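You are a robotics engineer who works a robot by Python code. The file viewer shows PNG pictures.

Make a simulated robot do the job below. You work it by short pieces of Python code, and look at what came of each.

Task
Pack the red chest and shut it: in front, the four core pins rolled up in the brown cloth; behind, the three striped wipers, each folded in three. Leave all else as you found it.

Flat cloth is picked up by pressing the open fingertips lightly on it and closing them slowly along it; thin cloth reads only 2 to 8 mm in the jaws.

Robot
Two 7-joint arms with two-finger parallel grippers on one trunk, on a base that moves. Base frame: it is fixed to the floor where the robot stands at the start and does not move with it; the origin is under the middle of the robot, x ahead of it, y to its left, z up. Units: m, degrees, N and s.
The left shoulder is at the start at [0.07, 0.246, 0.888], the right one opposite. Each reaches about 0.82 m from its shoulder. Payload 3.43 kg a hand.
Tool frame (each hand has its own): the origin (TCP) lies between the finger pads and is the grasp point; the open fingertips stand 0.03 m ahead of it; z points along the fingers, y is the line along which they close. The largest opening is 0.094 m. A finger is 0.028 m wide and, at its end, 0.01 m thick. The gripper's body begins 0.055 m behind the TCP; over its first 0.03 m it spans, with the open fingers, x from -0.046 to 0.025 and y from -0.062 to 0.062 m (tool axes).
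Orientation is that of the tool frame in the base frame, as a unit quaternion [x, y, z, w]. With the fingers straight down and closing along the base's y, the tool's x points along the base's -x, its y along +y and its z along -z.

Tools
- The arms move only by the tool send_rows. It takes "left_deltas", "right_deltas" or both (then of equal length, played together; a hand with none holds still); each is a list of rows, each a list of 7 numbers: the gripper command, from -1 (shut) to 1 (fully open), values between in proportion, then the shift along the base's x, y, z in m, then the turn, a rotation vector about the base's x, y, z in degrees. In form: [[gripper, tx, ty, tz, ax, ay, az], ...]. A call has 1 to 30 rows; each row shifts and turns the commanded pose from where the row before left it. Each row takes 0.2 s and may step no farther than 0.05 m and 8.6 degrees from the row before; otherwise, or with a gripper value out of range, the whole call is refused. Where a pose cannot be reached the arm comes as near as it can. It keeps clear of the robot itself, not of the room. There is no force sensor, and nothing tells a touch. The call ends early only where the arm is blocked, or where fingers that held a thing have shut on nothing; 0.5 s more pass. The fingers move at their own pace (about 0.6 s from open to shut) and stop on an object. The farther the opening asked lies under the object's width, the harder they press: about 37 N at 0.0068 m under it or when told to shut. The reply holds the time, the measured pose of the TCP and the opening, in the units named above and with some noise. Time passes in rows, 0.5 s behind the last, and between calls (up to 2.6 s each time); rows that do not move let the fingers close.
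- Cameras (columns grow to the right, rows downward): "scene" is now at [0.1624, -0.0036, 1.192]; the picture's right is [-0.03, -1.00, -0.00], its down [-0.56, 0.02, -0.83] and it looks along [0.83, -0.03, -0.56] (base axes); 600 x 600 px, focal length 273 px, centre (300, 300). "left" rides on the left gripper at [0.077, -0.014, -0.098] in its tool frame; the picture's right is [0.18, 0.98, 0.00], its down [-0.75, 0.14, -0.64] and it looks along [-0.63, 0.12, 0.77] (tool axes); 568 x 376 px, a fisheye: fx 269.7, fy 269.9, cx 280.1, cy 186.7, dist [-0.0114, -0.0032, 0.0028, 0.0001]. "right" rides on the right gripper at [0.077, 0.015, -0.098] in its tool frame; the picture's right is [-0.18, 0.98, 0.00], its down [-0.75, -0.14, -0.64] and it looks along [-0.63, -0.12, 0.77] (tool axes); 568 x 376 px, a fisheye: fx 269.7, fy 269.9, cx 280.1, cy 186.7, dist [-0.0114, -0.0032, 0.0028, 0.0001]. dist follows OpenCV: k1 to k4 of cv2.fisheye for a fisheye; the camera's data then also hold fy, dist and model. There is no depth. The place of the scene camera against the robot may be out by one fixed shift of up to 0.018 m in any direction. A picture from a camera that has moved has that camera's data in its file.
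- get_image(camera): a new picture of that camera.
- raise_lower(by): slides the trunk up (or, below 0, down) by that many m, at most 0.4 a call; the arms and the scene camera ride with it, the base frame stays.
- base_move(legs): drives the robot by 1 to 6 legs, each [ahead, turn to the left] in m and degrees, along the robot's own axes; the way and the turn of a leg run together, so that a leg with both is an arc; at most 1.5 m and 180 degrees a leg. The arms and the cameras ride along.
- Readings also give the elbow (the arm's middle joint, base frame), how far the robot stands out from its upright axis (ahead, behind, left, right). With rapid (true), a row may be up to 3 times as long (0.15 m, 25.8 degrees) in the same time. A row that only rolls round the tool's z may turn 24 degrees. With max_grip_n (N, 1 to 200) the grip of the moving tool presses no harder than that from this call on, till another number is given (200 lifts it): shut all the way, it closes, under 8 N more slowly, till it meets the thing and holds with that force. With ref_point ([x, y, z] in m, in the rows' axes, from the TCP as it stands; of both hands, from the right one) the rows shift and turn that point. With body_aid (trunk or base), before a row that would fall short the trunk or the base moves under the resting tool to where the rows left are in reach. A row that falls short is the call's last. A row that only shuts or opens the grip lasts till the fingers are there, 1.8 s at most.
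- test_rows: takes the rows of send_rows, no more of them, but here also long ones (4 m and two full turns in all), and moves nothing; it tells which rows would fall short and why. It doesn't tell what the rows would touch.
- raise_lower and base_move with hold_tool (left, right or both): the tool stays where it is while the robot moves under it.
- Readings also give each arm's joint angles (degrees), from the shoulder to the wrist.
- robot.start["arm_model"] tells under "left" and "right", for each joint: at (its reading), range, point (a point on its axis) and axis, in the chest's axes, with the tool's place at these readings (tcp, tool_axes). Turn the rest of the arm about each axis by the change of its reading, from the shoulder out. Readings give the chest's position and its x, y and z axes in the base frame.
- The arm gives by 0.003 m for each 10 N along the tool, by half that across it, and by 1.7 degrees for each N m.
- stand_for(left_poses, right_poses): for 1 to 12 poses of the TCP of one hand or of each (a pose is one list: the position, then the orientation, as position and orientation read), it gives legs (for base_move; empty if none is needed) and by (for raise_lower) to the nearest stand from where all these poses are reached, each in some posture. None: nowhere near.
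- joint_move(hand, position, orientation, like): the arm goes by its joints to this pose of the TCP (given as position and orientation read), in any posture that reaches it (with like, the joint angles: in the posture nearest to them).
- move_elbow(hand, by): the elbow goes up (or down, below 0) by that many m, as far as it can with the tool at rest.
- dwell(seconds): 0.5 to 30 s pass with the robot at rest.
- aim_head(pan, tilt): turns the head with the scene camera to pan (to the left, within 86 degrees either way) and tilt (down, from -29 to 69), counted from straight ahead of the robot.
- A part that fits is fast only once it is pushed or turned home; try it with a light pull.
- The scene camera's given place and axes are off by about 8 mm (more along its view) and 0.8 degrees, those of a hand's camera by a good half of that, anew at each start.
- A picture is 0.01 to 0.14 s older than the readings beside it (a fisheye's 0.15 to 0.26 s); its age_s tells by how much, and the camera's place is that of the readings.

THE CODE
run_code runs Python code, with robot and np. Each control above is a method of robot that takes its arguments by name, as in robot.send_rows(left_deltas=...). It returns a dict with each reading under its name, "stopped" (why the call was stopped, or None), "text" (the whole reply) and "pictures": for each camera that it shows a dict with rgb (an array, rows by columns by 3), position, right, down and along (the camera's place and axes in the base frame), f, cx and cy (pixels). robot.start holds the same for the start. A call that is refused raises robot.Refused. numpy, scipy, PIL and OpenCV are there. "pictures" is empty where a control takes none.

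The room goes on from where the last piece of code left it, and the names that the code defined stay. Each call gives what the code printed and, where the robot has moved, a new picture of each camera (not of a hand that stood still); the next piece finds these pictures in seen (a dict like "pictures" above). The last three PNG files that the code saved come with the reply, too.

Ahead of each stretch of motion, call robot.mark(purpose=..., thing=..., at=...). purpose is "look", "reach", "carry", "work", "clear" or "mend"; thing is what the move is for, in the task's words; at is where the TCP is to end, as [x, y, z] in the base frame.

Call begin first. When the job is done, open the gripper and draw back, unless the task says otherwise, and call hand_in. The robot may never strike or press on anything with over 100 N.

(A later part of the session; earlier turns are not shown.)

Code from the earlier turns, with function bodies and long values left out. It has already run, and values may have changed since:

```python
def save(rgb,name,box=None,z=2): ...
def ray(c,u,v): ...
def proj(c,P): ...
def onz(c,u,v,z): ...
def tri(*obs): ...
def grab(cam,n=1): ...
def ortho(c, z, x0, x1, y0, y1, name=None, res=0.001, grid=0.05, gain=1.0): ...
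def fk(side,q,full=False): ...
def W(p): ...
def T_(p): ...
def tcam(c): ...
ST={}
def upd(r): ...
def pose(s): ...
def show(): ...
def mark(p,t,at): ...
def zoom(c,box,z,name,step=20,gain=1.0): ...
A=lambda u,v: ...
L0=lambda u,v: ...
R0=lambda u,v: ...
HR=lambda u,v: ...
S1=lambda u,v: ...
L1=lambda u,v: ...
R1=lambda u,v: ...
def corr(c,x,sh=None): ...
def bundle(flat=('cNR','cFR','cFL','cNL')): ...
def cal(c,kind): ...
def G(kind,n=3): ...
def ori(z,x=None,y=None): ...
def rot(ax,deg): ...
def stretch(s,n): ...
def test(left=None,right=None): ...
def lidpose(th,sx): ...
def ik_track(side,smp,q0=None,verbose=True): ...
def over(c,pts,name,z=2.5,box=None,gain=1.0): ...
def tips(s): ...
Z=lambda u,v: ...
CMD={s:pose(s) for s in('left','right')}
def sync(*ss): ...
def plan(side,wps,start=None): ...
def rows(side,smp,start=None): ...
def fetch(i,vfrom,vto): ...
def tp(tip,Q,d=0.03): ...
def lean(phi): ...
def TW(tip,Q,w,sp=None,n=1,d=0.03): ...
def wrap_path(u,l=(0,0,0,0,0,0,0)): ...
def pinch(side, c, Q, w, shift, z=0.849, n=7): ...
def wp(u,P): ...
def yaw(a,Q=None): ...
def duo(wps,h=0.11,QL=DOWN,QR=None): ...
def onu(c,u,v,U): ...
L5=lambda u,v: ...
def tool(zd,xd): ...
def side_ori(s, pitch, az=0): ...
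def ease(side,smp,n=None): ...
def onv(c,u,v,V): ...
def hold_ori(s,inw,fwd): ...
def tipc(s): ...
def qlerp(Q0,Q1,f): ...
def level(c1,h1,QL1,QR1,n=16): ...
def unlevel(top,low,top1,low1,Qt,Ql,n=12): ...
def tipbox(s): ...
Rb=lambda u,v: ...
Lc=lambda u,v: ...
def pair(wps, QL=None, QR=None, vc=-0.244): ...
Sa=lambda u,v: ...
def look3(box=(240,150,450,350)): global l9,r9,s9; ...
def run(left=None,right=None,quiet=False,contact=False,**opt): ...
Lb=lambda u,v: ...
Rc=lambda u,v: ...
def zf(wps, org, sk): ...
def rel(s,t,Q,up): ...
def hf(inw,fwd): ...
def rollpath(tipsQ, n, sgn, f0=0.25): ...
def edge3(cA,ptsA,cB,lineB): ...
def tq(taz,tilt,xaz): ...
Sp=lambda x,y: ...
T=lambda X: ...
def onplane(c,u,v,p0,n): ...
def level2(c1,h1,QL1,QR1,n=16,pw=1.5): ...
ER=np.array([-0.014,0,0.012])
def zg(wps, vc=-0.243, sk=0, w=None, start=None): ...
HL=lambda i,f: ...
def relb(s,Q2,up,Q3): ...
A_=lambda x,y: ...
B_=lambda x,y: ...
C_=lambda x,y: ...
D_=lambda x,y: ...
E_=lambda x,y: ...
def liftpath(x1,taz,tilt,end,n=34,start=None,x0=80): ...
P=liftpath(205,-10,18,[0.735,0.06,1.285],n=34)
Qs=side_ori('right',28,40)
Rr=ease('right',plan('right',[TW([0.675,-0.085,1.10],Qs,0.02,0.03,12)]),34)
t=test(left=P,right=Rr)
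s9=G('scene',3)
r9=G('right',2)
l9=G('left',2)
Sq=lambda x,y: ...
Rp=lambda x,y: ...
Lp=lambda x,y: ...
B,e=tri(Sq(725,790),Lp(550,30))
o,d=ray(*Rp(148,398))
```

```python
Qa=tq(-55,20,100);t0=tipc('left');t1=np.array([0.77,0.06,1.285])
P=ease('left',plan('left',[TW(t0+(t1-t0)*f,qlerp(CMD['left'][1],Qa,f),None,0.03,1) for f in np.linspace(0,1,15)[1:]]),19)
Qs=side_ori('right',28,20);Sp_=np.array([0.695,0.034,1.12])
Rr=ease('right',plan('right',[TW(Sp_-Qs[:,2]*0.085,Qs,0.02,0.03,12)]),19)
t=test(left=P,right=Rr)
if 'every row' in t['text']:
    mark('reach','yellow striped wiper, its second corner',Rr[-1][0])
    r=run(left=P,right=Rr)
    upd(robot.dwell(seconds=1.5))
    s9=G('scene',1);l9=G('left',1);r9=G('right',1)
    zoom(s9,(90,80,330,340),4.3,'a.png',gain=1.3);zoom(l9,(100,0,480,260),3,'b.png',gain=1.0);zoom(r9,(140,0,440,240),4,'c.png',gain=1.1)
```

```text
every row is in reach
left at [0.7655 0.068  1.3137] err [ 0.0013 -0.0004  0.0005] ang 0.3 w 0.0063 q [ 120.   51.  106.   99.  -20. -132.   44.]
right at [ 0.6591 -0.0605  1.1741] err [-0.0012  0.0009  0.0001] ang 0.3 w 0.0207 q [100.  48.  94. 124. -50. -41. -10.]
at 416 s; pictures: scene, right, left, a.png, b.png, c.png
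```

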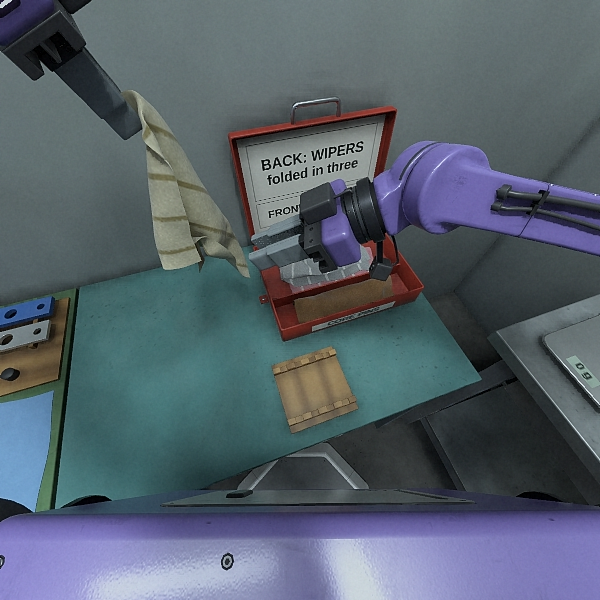

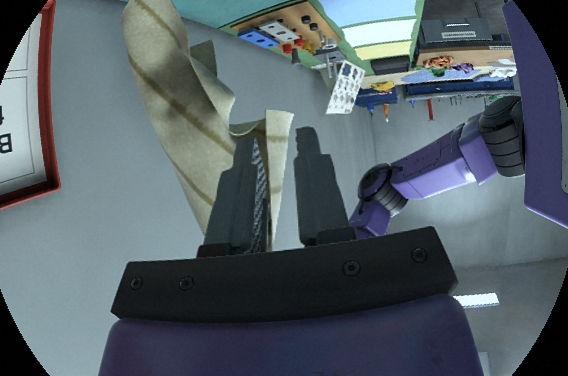

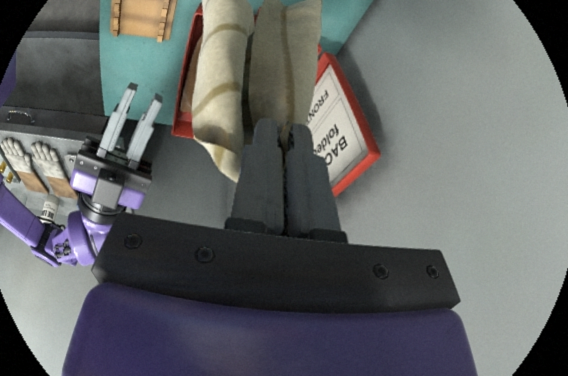

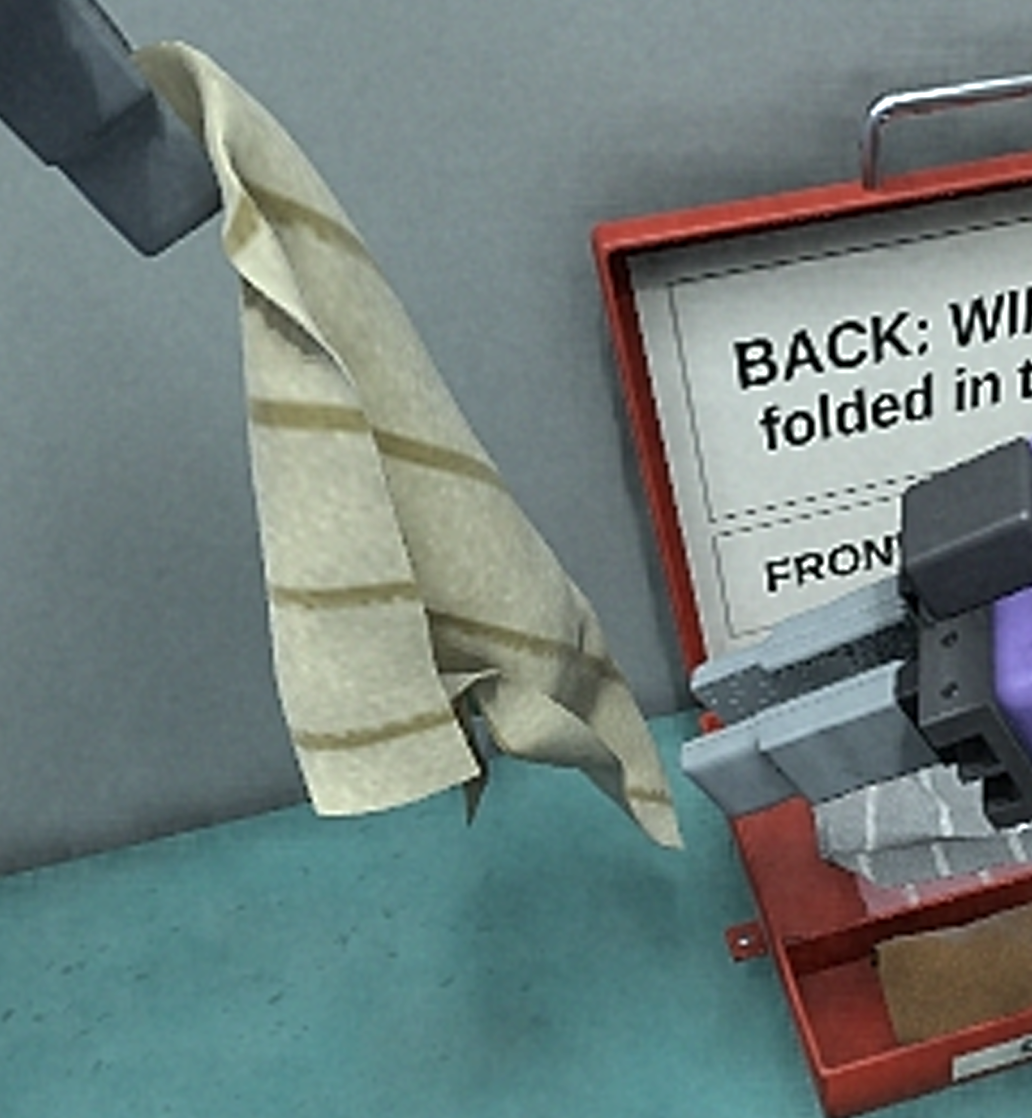

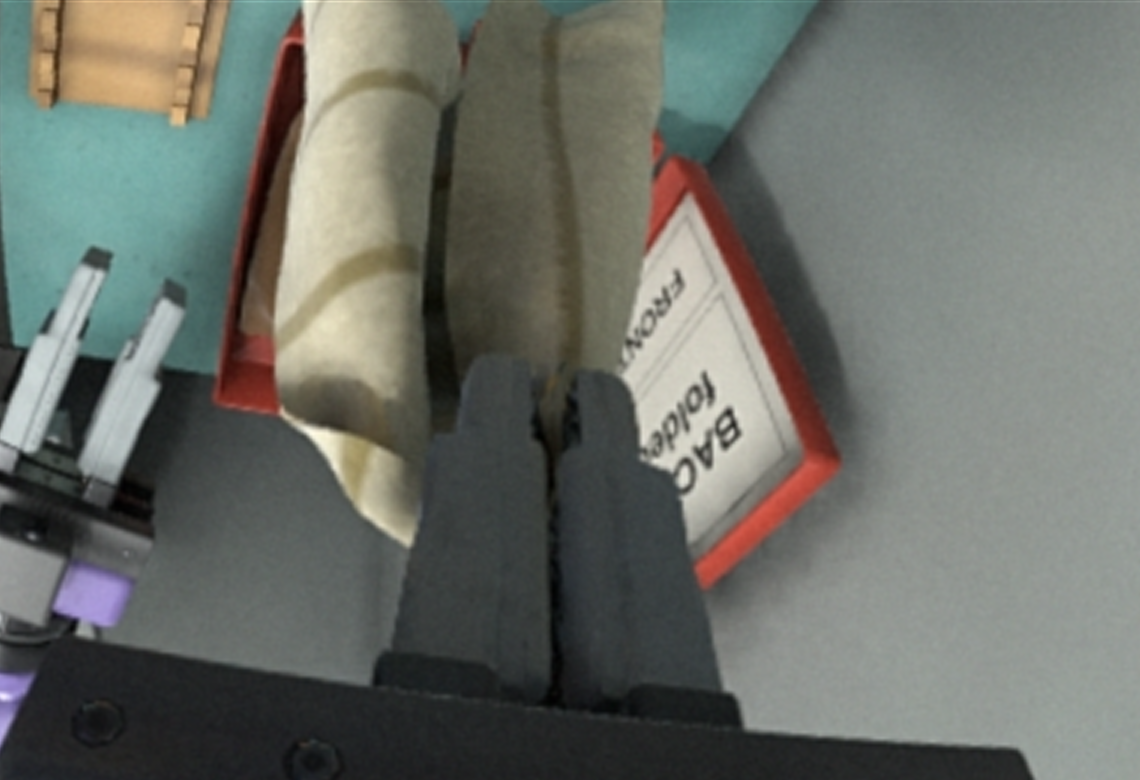

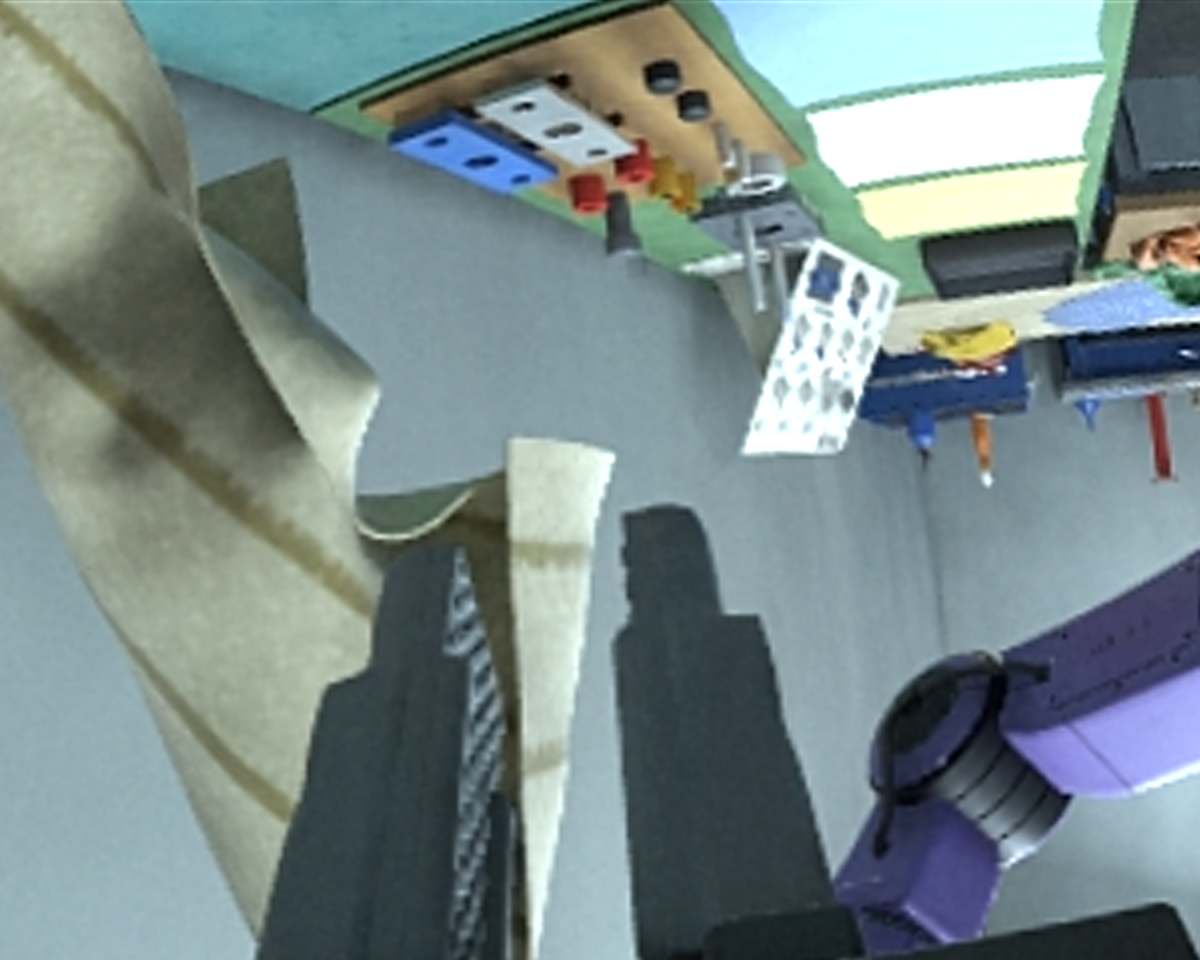

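```python
s9=G('scene',1);r9=G('right',1)
zoom(s9,(90,80,330,340),4.3,'a.png',gain=1.3);zoom(r9,(140,0,440,240),4,'c.png',gain=1.1)
Sq=lambda x,y:(s9,90+x/4.3,80+y/4.3);Rp=lambda x,y:(r9,140+x/4,y/4)
S,e=tri(Sq(478,773),Rp(510,438));print(S,e)
B,e=tri(Sq(318,815),Rp(614,455));print(B,e)
S5,e=tri(Sq(455,717),Rp(512,550));print(S5,e)
S4,e=tri(Sq(417,592),Rp(522,765));print(S4,e)
print(tri(Sq(400,802),Rp(560,441)))
```

```text
[0.7093 0.0385 1.1281] [0.0003, 0.0003]
[0.7057 0.0898 1.1319] [0.0013, 0.0013]
[0.7128 0.038  1.1522] [0.0007, 0.0007]
[0.7166 0.0333 1.1993] [0.001, 0.001]
(array([0.7081, 0.0648, 1.1274]), [0.0022, 0.0022])
at 419 s; pictures: a.png, c.png
```

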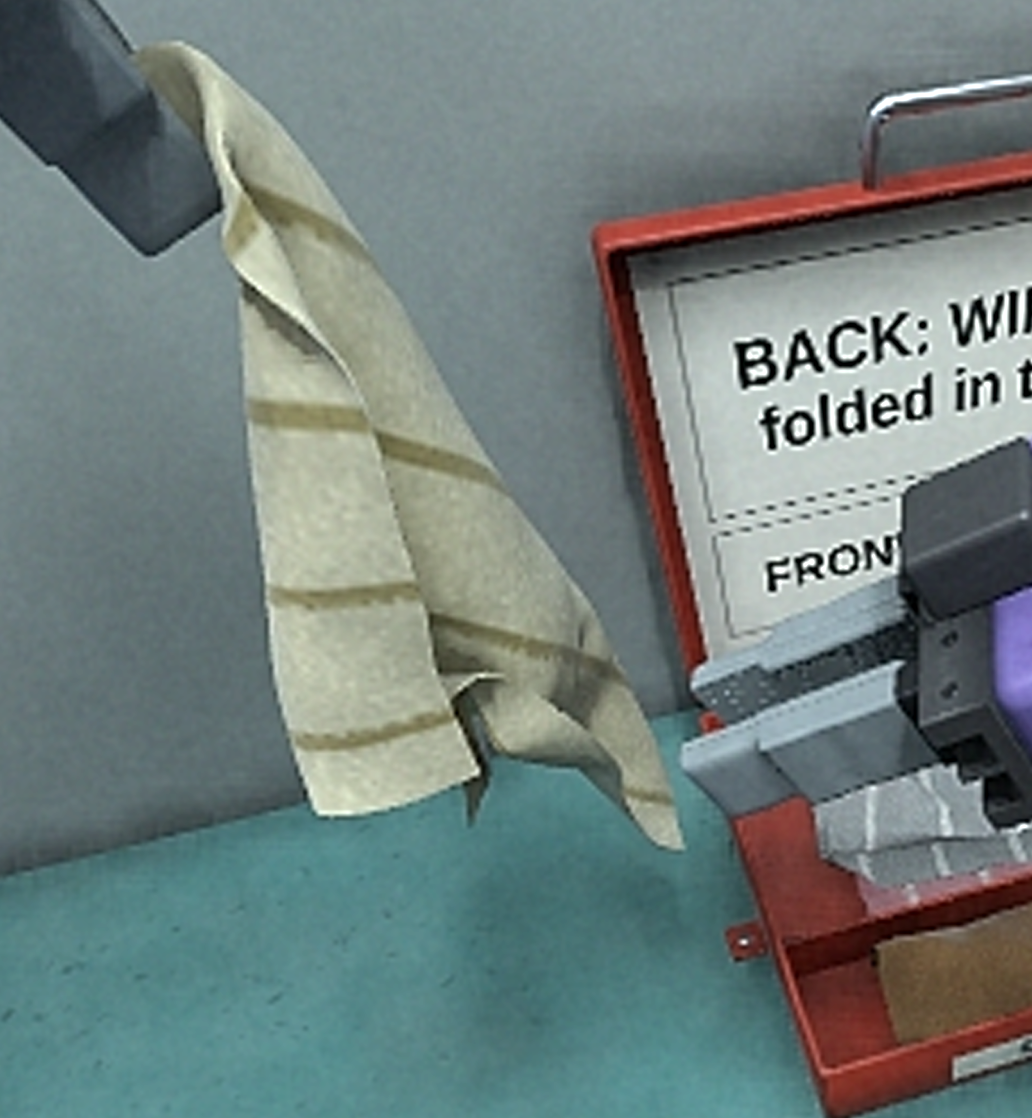

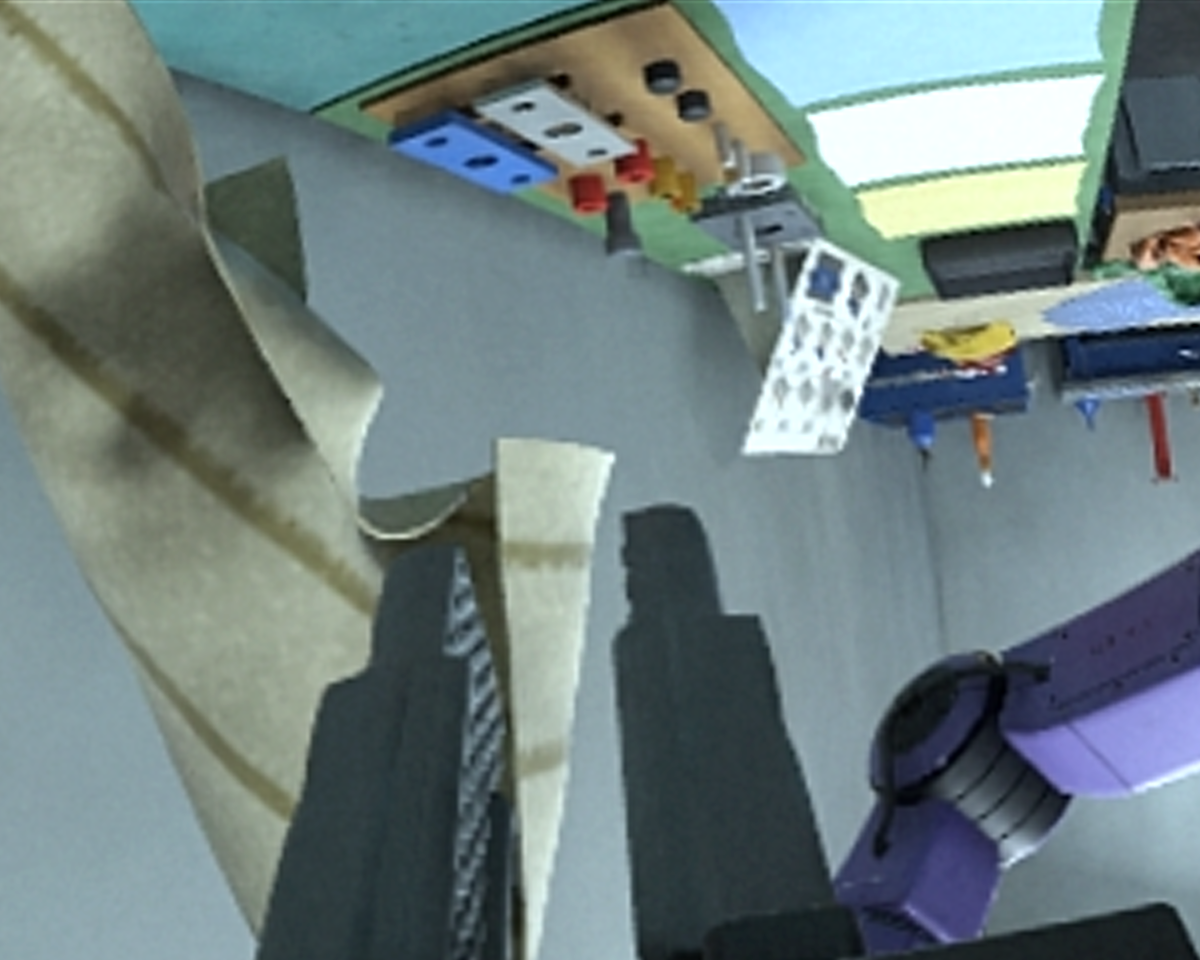

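```python
S,e=tri(Sq(478,773),Rp(497,438));print(S,e)
Qg=side_ori('right',-4,2)
Rr=ease('right',plan('right',[TW(S-Qg[:,2]*0.022-Qg[:,0]*0.011,Qg,0.02,0.02,4)]),7)
t=test(right=Rr)
if 'every row' in t['text']:
    mark('reach','yellow striped wiper, its second corner',Rr[-1][0])
    r=run(right=Rr)
    s9=G('scene',1);r9=G('right',1)
    zoom(s9,(140,180,280,310),7,'a.png',gain=1.4);over(r9,[S,B,S5],'b.png',6,(200,20,370,200),1.1)
```

```text
[0.7117 0.0385 1.1269] [0.0013, 0.0013]
every row is in reach
right at [ 0.7085 -0.0137  1.1342] err [-0.0014  0.0004 -0.    ] ang 0.3 w 0.0207 q [ 57.  28. 117. 100. -22. -52. -61.]
at 422 s; pictures: scene, right, a.png, b.png
```

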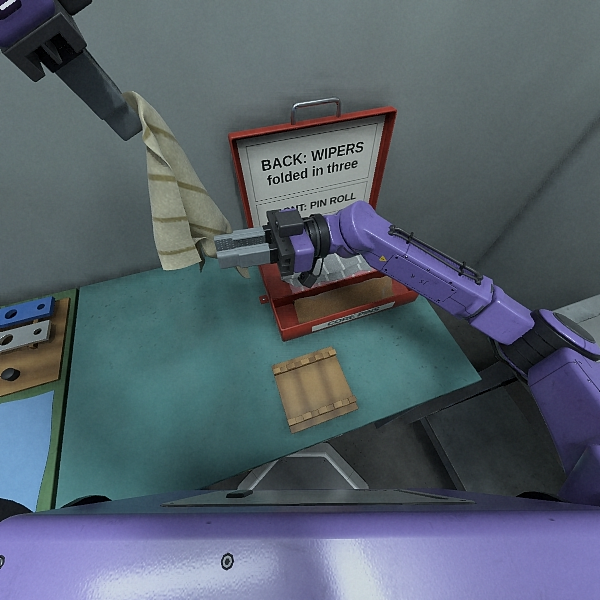

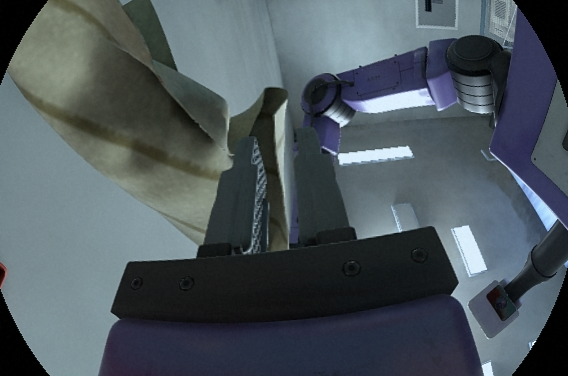

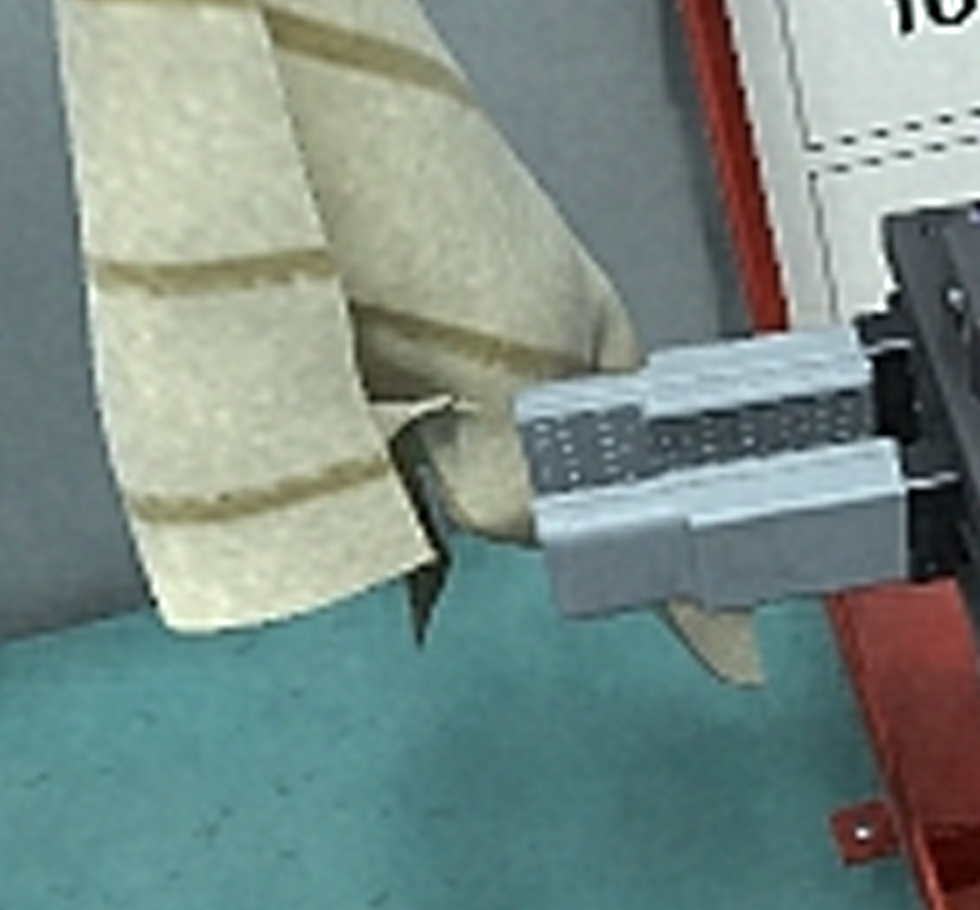

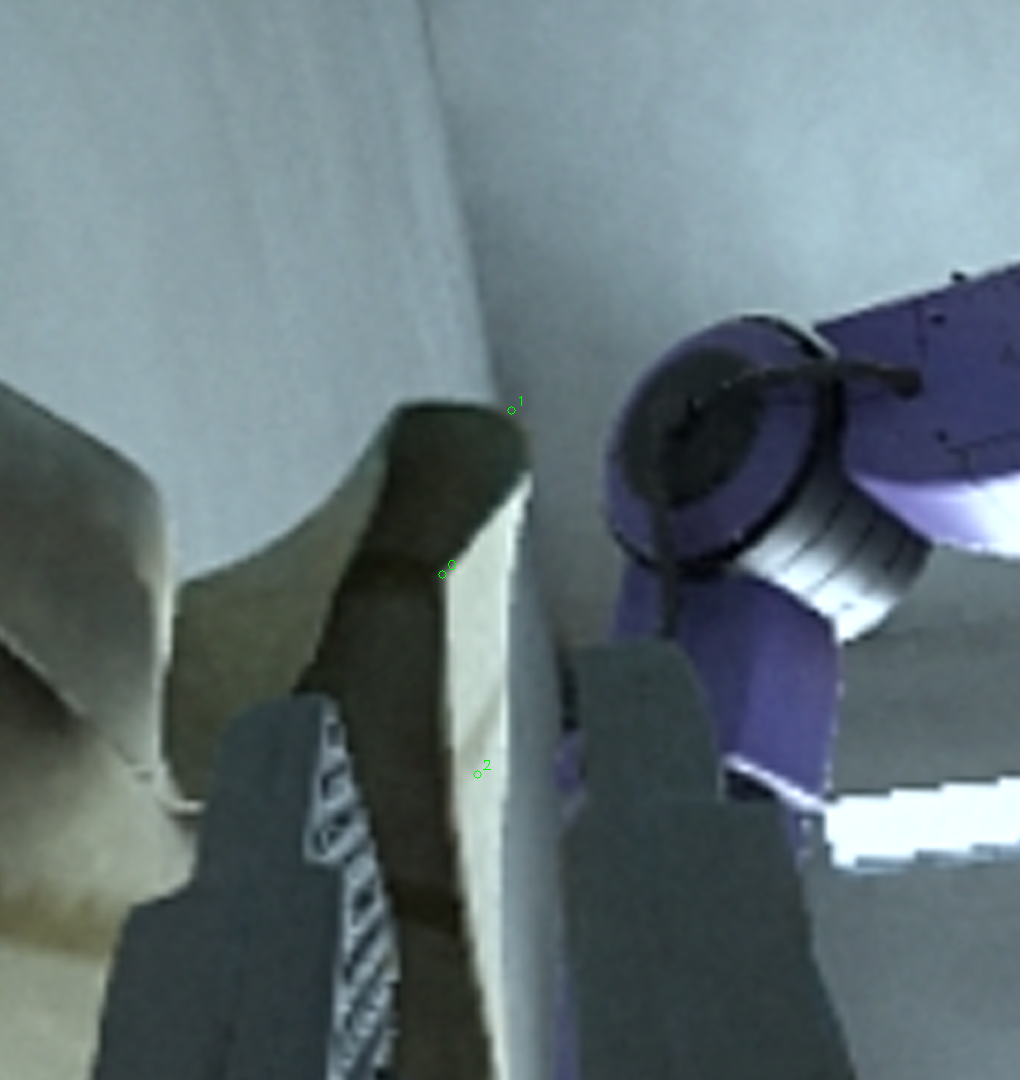

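```python
p,Q=CMD['right'];p1=p+Q@[0.0,0.0005,0.043]
Rr=plan('right',[(p1,Q,0.019,0.012,4),(None,None,0,None,3),(None,None,0,None,1)])
t=test(right=Rr)
if 'every row' in t['text']:
    mark('reach','yellow striped wiper, its second corner',p1)
    r=run(right=Rr)
    s9=G('scene',1);r9=G('right',1)
    zoom(s9,(90,80,330,340),4.3,'a.png',gain=1.3);zoom(r9,(200,20,370,200),6,'b.png',gain=1.1)
    print(tipc('left'),tipc('right'),np.linalg.norm(tipc('left')-tipc('right')),T_(ST['right_elbow']) if 'right_elbow' in ST else [k for k in ST])
```

```text
every row is in reach
right at [0.7096 0.0295 1.1374] err [-0.0013  0.0007  0.0002] ang 0.4 w 0.0019 q [ 59.  22. 114.  98. -25. -46. -62.]
[0.77  0.06  1.285] [0.7119 0.0587 1.1393] 0.15685030848239173 [ 0.467  -0.3887  1.056 ]
at 427 s; pictures: scene, right, a.png, b.png
```

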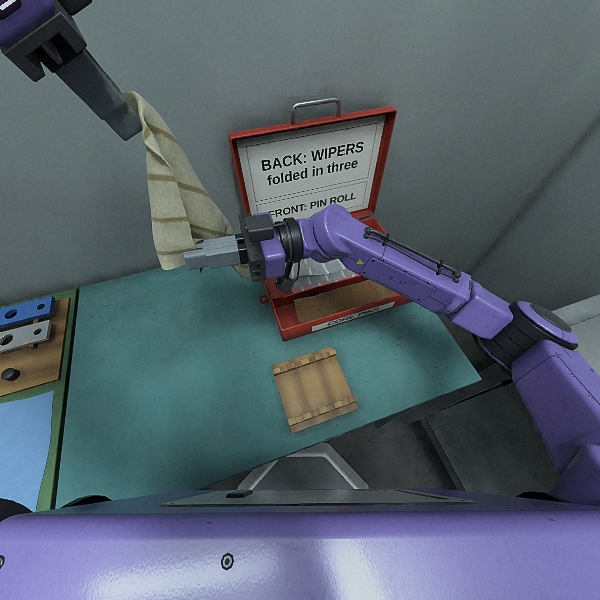

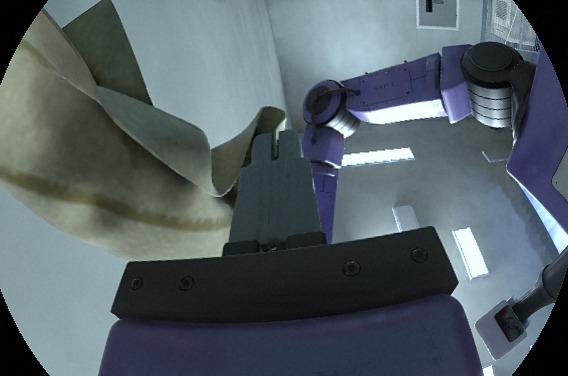

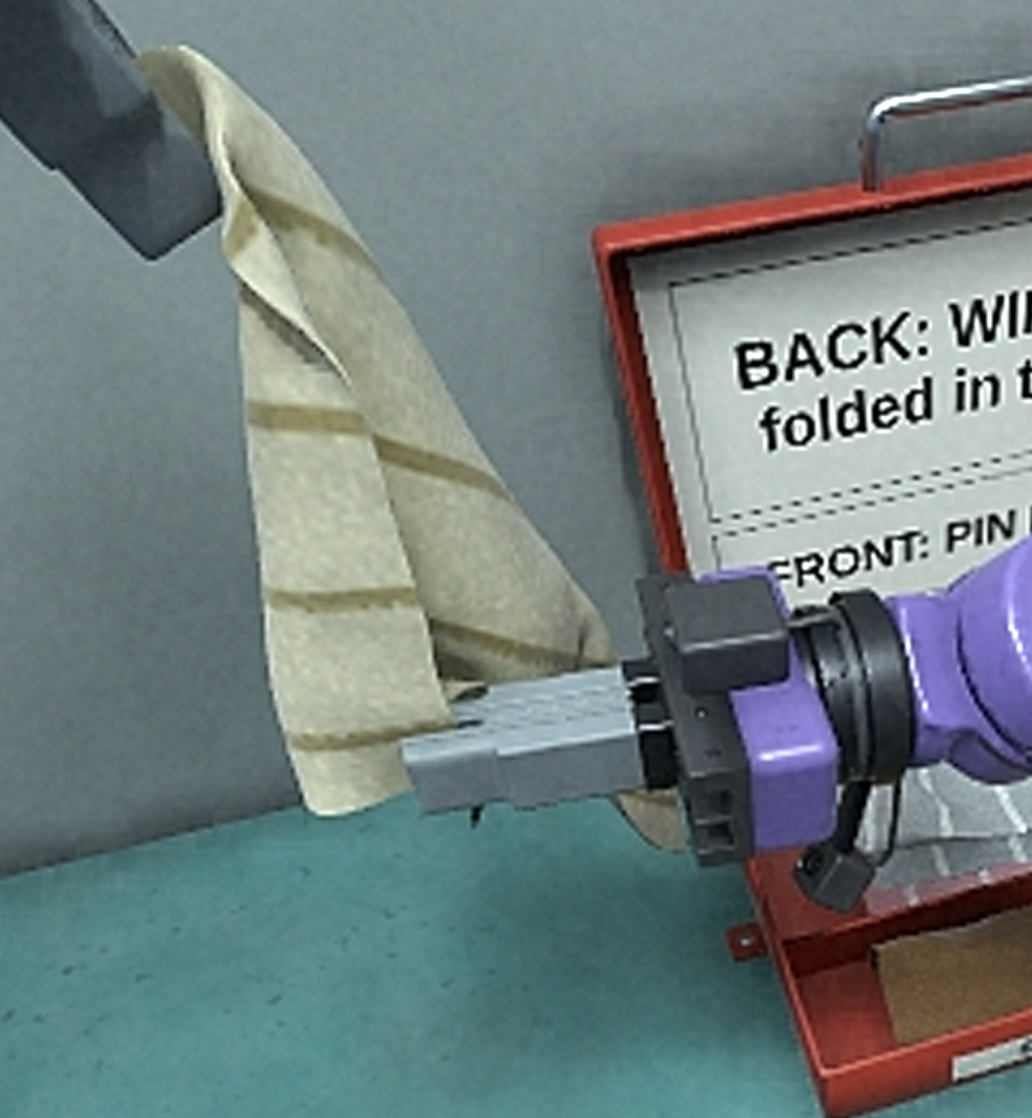

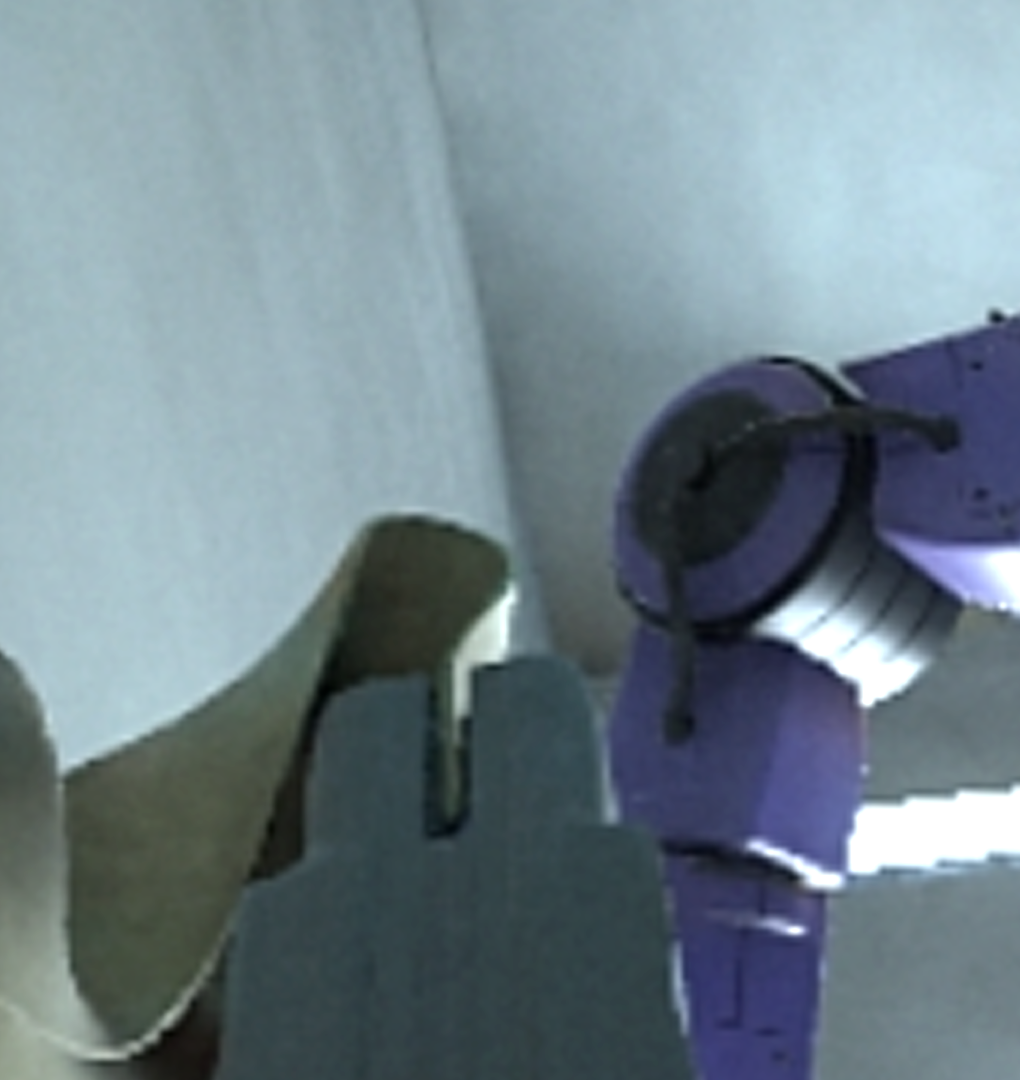

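```python
Qt=tq(-52,36,-52);Ql=side_ori('left',12,38)
p=unlevel('right','left',[0.745,-0.13,1.31],[0.705,-0.06,1.14],Qt,Ql,n=20)
p={s:ease(s,p[s],26) for s in p}
def gp(s):  # rough points of a gripper: fingers, body, camera, wrist
    P,Q,w=s;return np.array([P+Q@np.array(a) for a in[(0,0,0.02),(0,0,-0.03)]+[(x,y,z) for x in(-0.046,0.025) for y in(-0.06,0,0.06) for z in(-0.055,-0.11)]+[(0.085,0,-0.1),(0,0,-0.19)]])
for a,b in list(zip(p['left'],p['right']))[::3]+[(p['left'][-1],p['right'][-1])]:
    ea=a[0]+a[1]@[-0.014,0,0.025];eb=b[0]+b[1]@ER
    print((a[0]+a[1][:,2]*.03).round(3),(b[0]+b[1][:,2]*.03).round(3),'edge %.3f'%np.linalg.norm(ea-eb),'gap %.3f'%np.linalg.norm(gp(a)[:,None]-gp(b)[None],axis=2).min())
t=test(**p)
for s in p: o=ik_track(s,p[s],verbose=False);print(s,o[len(o)//2],o[-1])
```

```text
[0.77  0.06  1.285] [0.712 0.059 1.139] edge 0.154 gap 0.149
[0.772 0.061 1.288] [0.712 0.055 1.142] edge 0.155 gap 0.148
[0.787 0.071 1.303] [0.717 0.029 1.166] edge 0.157 gap 0.148
[0.807 0.088 1.307] [ 0.727 -0.026  1.216] edge 0.163 gap 0.160
[0.801 0.084 1.27 ] [ 0.735 -0.074  1.26 ] edge 0.167 gap 0.155
[0.771 0.047 1.213] [ 0.741 -0.11   1.292] edge 0.171 gap 0.163
[ 0.729 -0.018  1.16 ] [ 0.745 -0.127  1.308] edge 0.171 gap 0.165
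[ 0.708 -0.055  1.142] [ 0.745 -0.13   1.31 ] edge 0.172 gap 0.164
[ 0.705 -0.06   1.14 ] [ 0.745 -0.13   1.31 ] edge 0.173 gap 0.164
[ 0.705 -0.06   1.14 ] [ 0.745 -0.13   1.31 ] edge 0.173 gap 0.164
left hand would fall short: row 18, 19, 20, 21, 22, 23, 24, 25, 26 (row 18: joint 4 at its end (1 is at the shoulder); short by 0.033 m and 4.0 degrees; the last pose is in reach with the trunk moved by -0.15 m; with body_aid the robot looks for a place from which the rows are in reach)
right (array([ 119.,   16.,   98.,   69.,  -15., -116.,  -29.]), 0.0) (array([ 136.,    2.,   86.,   71.,  -27., -141.,  -30.]), 0.0)
left (array([ 98.,  81., 119., 125., -54., -79.,  26.]), 0.0) (array([  29.,   40.,  147.,  144., -135.,  -73.,   54.]), 49.2)
at 427 s; pictures: scene
```

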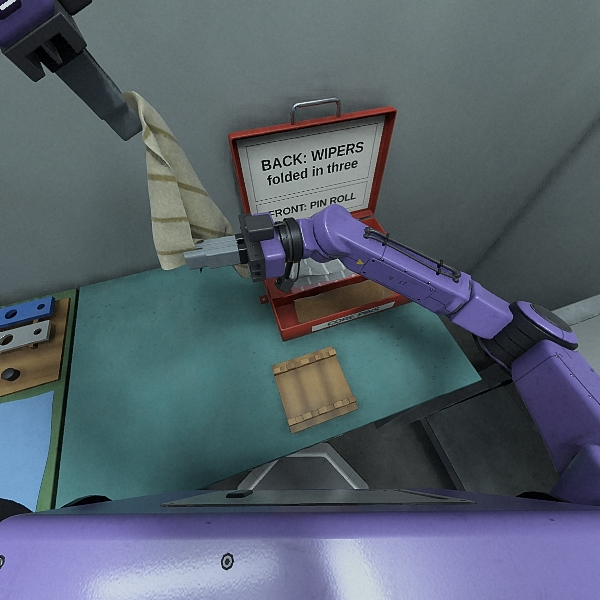

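```python
Qt=tq(-62,35,-62);Ql=side_ori('left',14,24)
p=unlevel('right','left',[0.765,-0.255,1.31],[0.74,-0.175,1.145],Qt,Ql,n=20)
p={s:ease(s,p[s],25) for s in p}
for a,b in list(zip(p['left'],p['right']))[::3]+[(p['left'][-1],p['right'][-1])]:
    ea=a[0]+a[1]@[-0.014,0,0.025];eb=b[0]+b[1]@ER
    print((a[0]+a[1][:,2]*.03).round(3),(b[0]+b[1][:,2]*.03).round(3),'edge %.3f'%np.linalg.norm(ea-eb),'gap %.3f'%np.linalg.norm(gp(a)[:,None]-gp(b)[None],axis=2).min())
t=test(**p)
for s in p: o=ik_track(s,p[s],verbose=False);print(s,o[len(o)//2],o[-1],max(x[1] for x in o))
```

```text
[0.77  0.06  1.285] [0.712 0.058 1.139] edge 0.154 gap 0.149
[0.773 0.058 1.288] [0.713 0.052 1.143] edge 0.154 gap 0.148
[0.796 0.047 1.304] [0.721 0.003 1.17 ] edge 0.156 gap 0.147
[0.826 0.02  1.303] [ 0.738 -0.093  1.222] edge 0.161 gap 0.157
[ 0.827 -0.021  1.264] [ 0.751 -0.175  1.266] edge 0.166 gap 0.154
[ 0.799 -0.083  1.205] [ 0.761 -0.231  1.297] edge 0.168 gap 0.161
[ 0.756 -0.151  1.158] [ 0.765 -0.253  1.309] edge 0.169 gap 0.162
[ 0.741 -0.173  1.146] [ 0.765 -0.255  1.31 ] edge 0.169 gap 0.158
[ 0.74  -0.175  1.145] [ 0.765 -0.255  1.31 ] edge 0.169 gap 0.158
[ 0.74  -0.175  1.145] [ 0.765 -0.255  1.31 ] edge 0.169 gap 0.158
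every row is in reach
right (array([ 115.,   23.,   99.,   66.,  -10., -124.,  -27.]), 0.0) (array([ 130.,   13.,   86.,   70.,  -31., -149.,  -28.]), 0.0) 0.0
left (array([ 95.,  56., 121., 107., -57., -87.,  26.]), 0.0) (array([  63.,   43.,  118.,  130., -133.,  -53.,   59.]), 0.0) 0.0
at 427 s; pictures: scene
```

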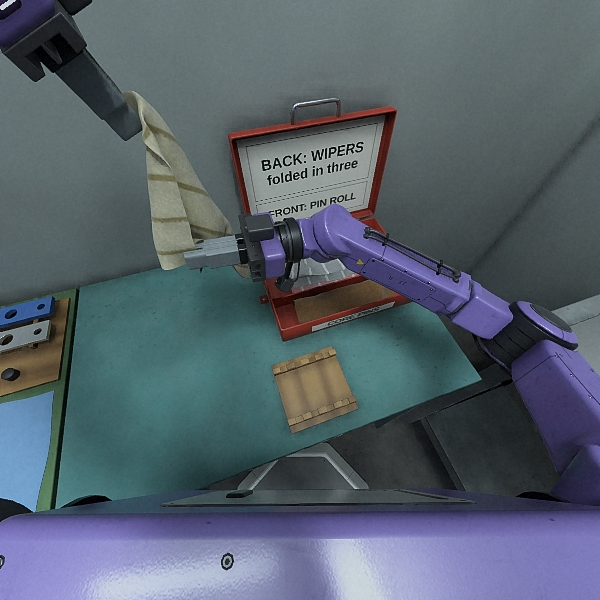

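```python
mark('carry','yellow striped wiper',p['right'][-1][0])
r=run(**p)
if not r['stopped'] and np.linalg.norm(pose('left')[0]-p['left'][-1][0])<0.005:
    P,Q=CMD['left']
    L=plan('left',[(P,Q,0.026,None,2),(P-Q[:,2]*0.05+[0,0,-0.025],side_ori('left',8,24),0.022,0.018,3)])
    t=test(left=L)
    if 'every row' in t['text']:
        mark('clear','yellow striped wiper, its doubled corner',L[-1][0])
        r=run(left=L);upd(robot.dwell(seconds=1.0))
s9=G('scene',1);l9=G('left',1);r9=G('right',1)
zoom(s9,(240,60,480,320),4.3,'a.png',gain=1.3);zoom(l9,(140,0,440,240),4,'b.png',gain=1.1);zoom(r9,(140,0,440,240),4,'c.png',gain=1.1)
```

```text
Traceback (most recent call last):
  File "code136", line 2, in <module>
    r=run(**p)
  File "code76", line 5, in run
    r=_run(left,right,quiet,**opt)
  File "code15", line 14, in run
    r=upd(robot.send_rows(**{s+'_deltas':v[i:i+m] for s,v in kw.items()},**opt))
          ~~~~~~~~~~~~~~~^^^^^^^^^^^^^^^^^^^^^^^^^^^^^^^^^^^^^^^^^^^^^^^^^^^^^^
Refused: row 9 steps farther than a row can; nothing moved
at 427 s; pictures: scene
```

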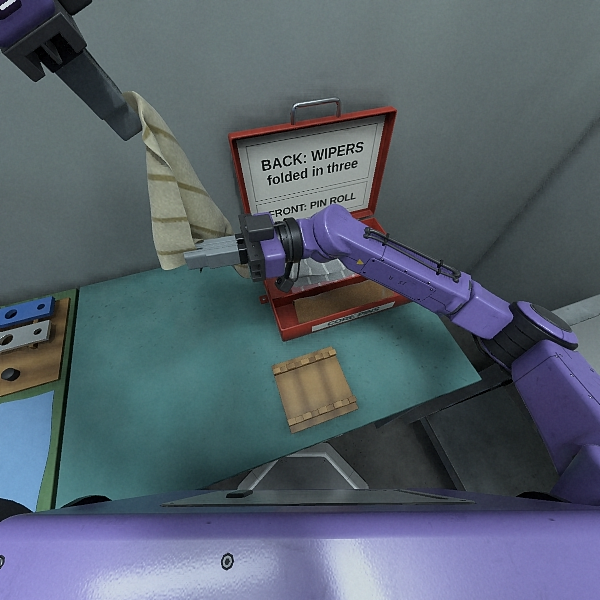

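```python
p=unlevel('right','left',[0.765,-0.255,1.31],[0.74,-0.175,1.145],Qt,Ql,n=23)
for s in p: a=np.array(rows(s,p[s]));print(s,len(a),np.linalg.norm(a[:,1:4],axis=1).max(),np.linalg.norm(a[:,4:],axis=1).max())
t=test(**p)
if 'every row' in t['text']:
  mark('carry','yellow striped wiper',p['right'][-1][0])
  r=run(**p)
  if not r['stopped'] and np.linalg.norm(pose('left')[0]-p['left'][-1][0])<0.005:
    P,Q=CMD['left']
    L=plan('left',[(P,Q,0.026,None,2),(P-Q[:,2]*0.05+[0,0,-0.025],side_ori('left',8,24),0.022,0.018,3)])
    t=test(left=L)
    if 'every row' in t['text']:
        mark('clear','yellow striped wiper, its doubled corner',L[-1][0])
        r=run(left=L);upd(robot.dwell(seconds=1.0))
s9=G('scene',1);l9=G('left',1);r9=G('right',1)
zoom(s9,(240,60,480,320),4.3,'a.png',gain=1.3);zoom(l9,(140,0,440,240),4,'b.png',gain=1.1);zoom(r9,(140,0,440,240),4,'c.png',gain=1.1)
```

```text
right 26 0.028872465926216985 6.6973196293744355
left 26 0.026094663786215035 2.983697464743997
every row is in reach
left at [ 0.7293 -0.1477  1.1533] err [0.0012 0.0007 0.001 ] ang 0.1 w 0.0063 q [  64.   44.  117.  130. -132.  -53.   60.]
right at [ 0.7566 -0.2386  1.3345] err [-0.0004  0.0012 -0.0001] ang 0.2 w 0.0019 q [ 134.   13.   80.   70.  -31. -141.  -34.]
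every row is in reach
left at [ 0.709  -0.1043  1.1401] err [ 0.0006 -0.0002  0.0007] ang 0.2 w 0.0202 q [  52.   54.  122.  139. -146.  -44.   62.]
at 442 s; pictures: scene, right, left, a.png, b.png, c.png
```

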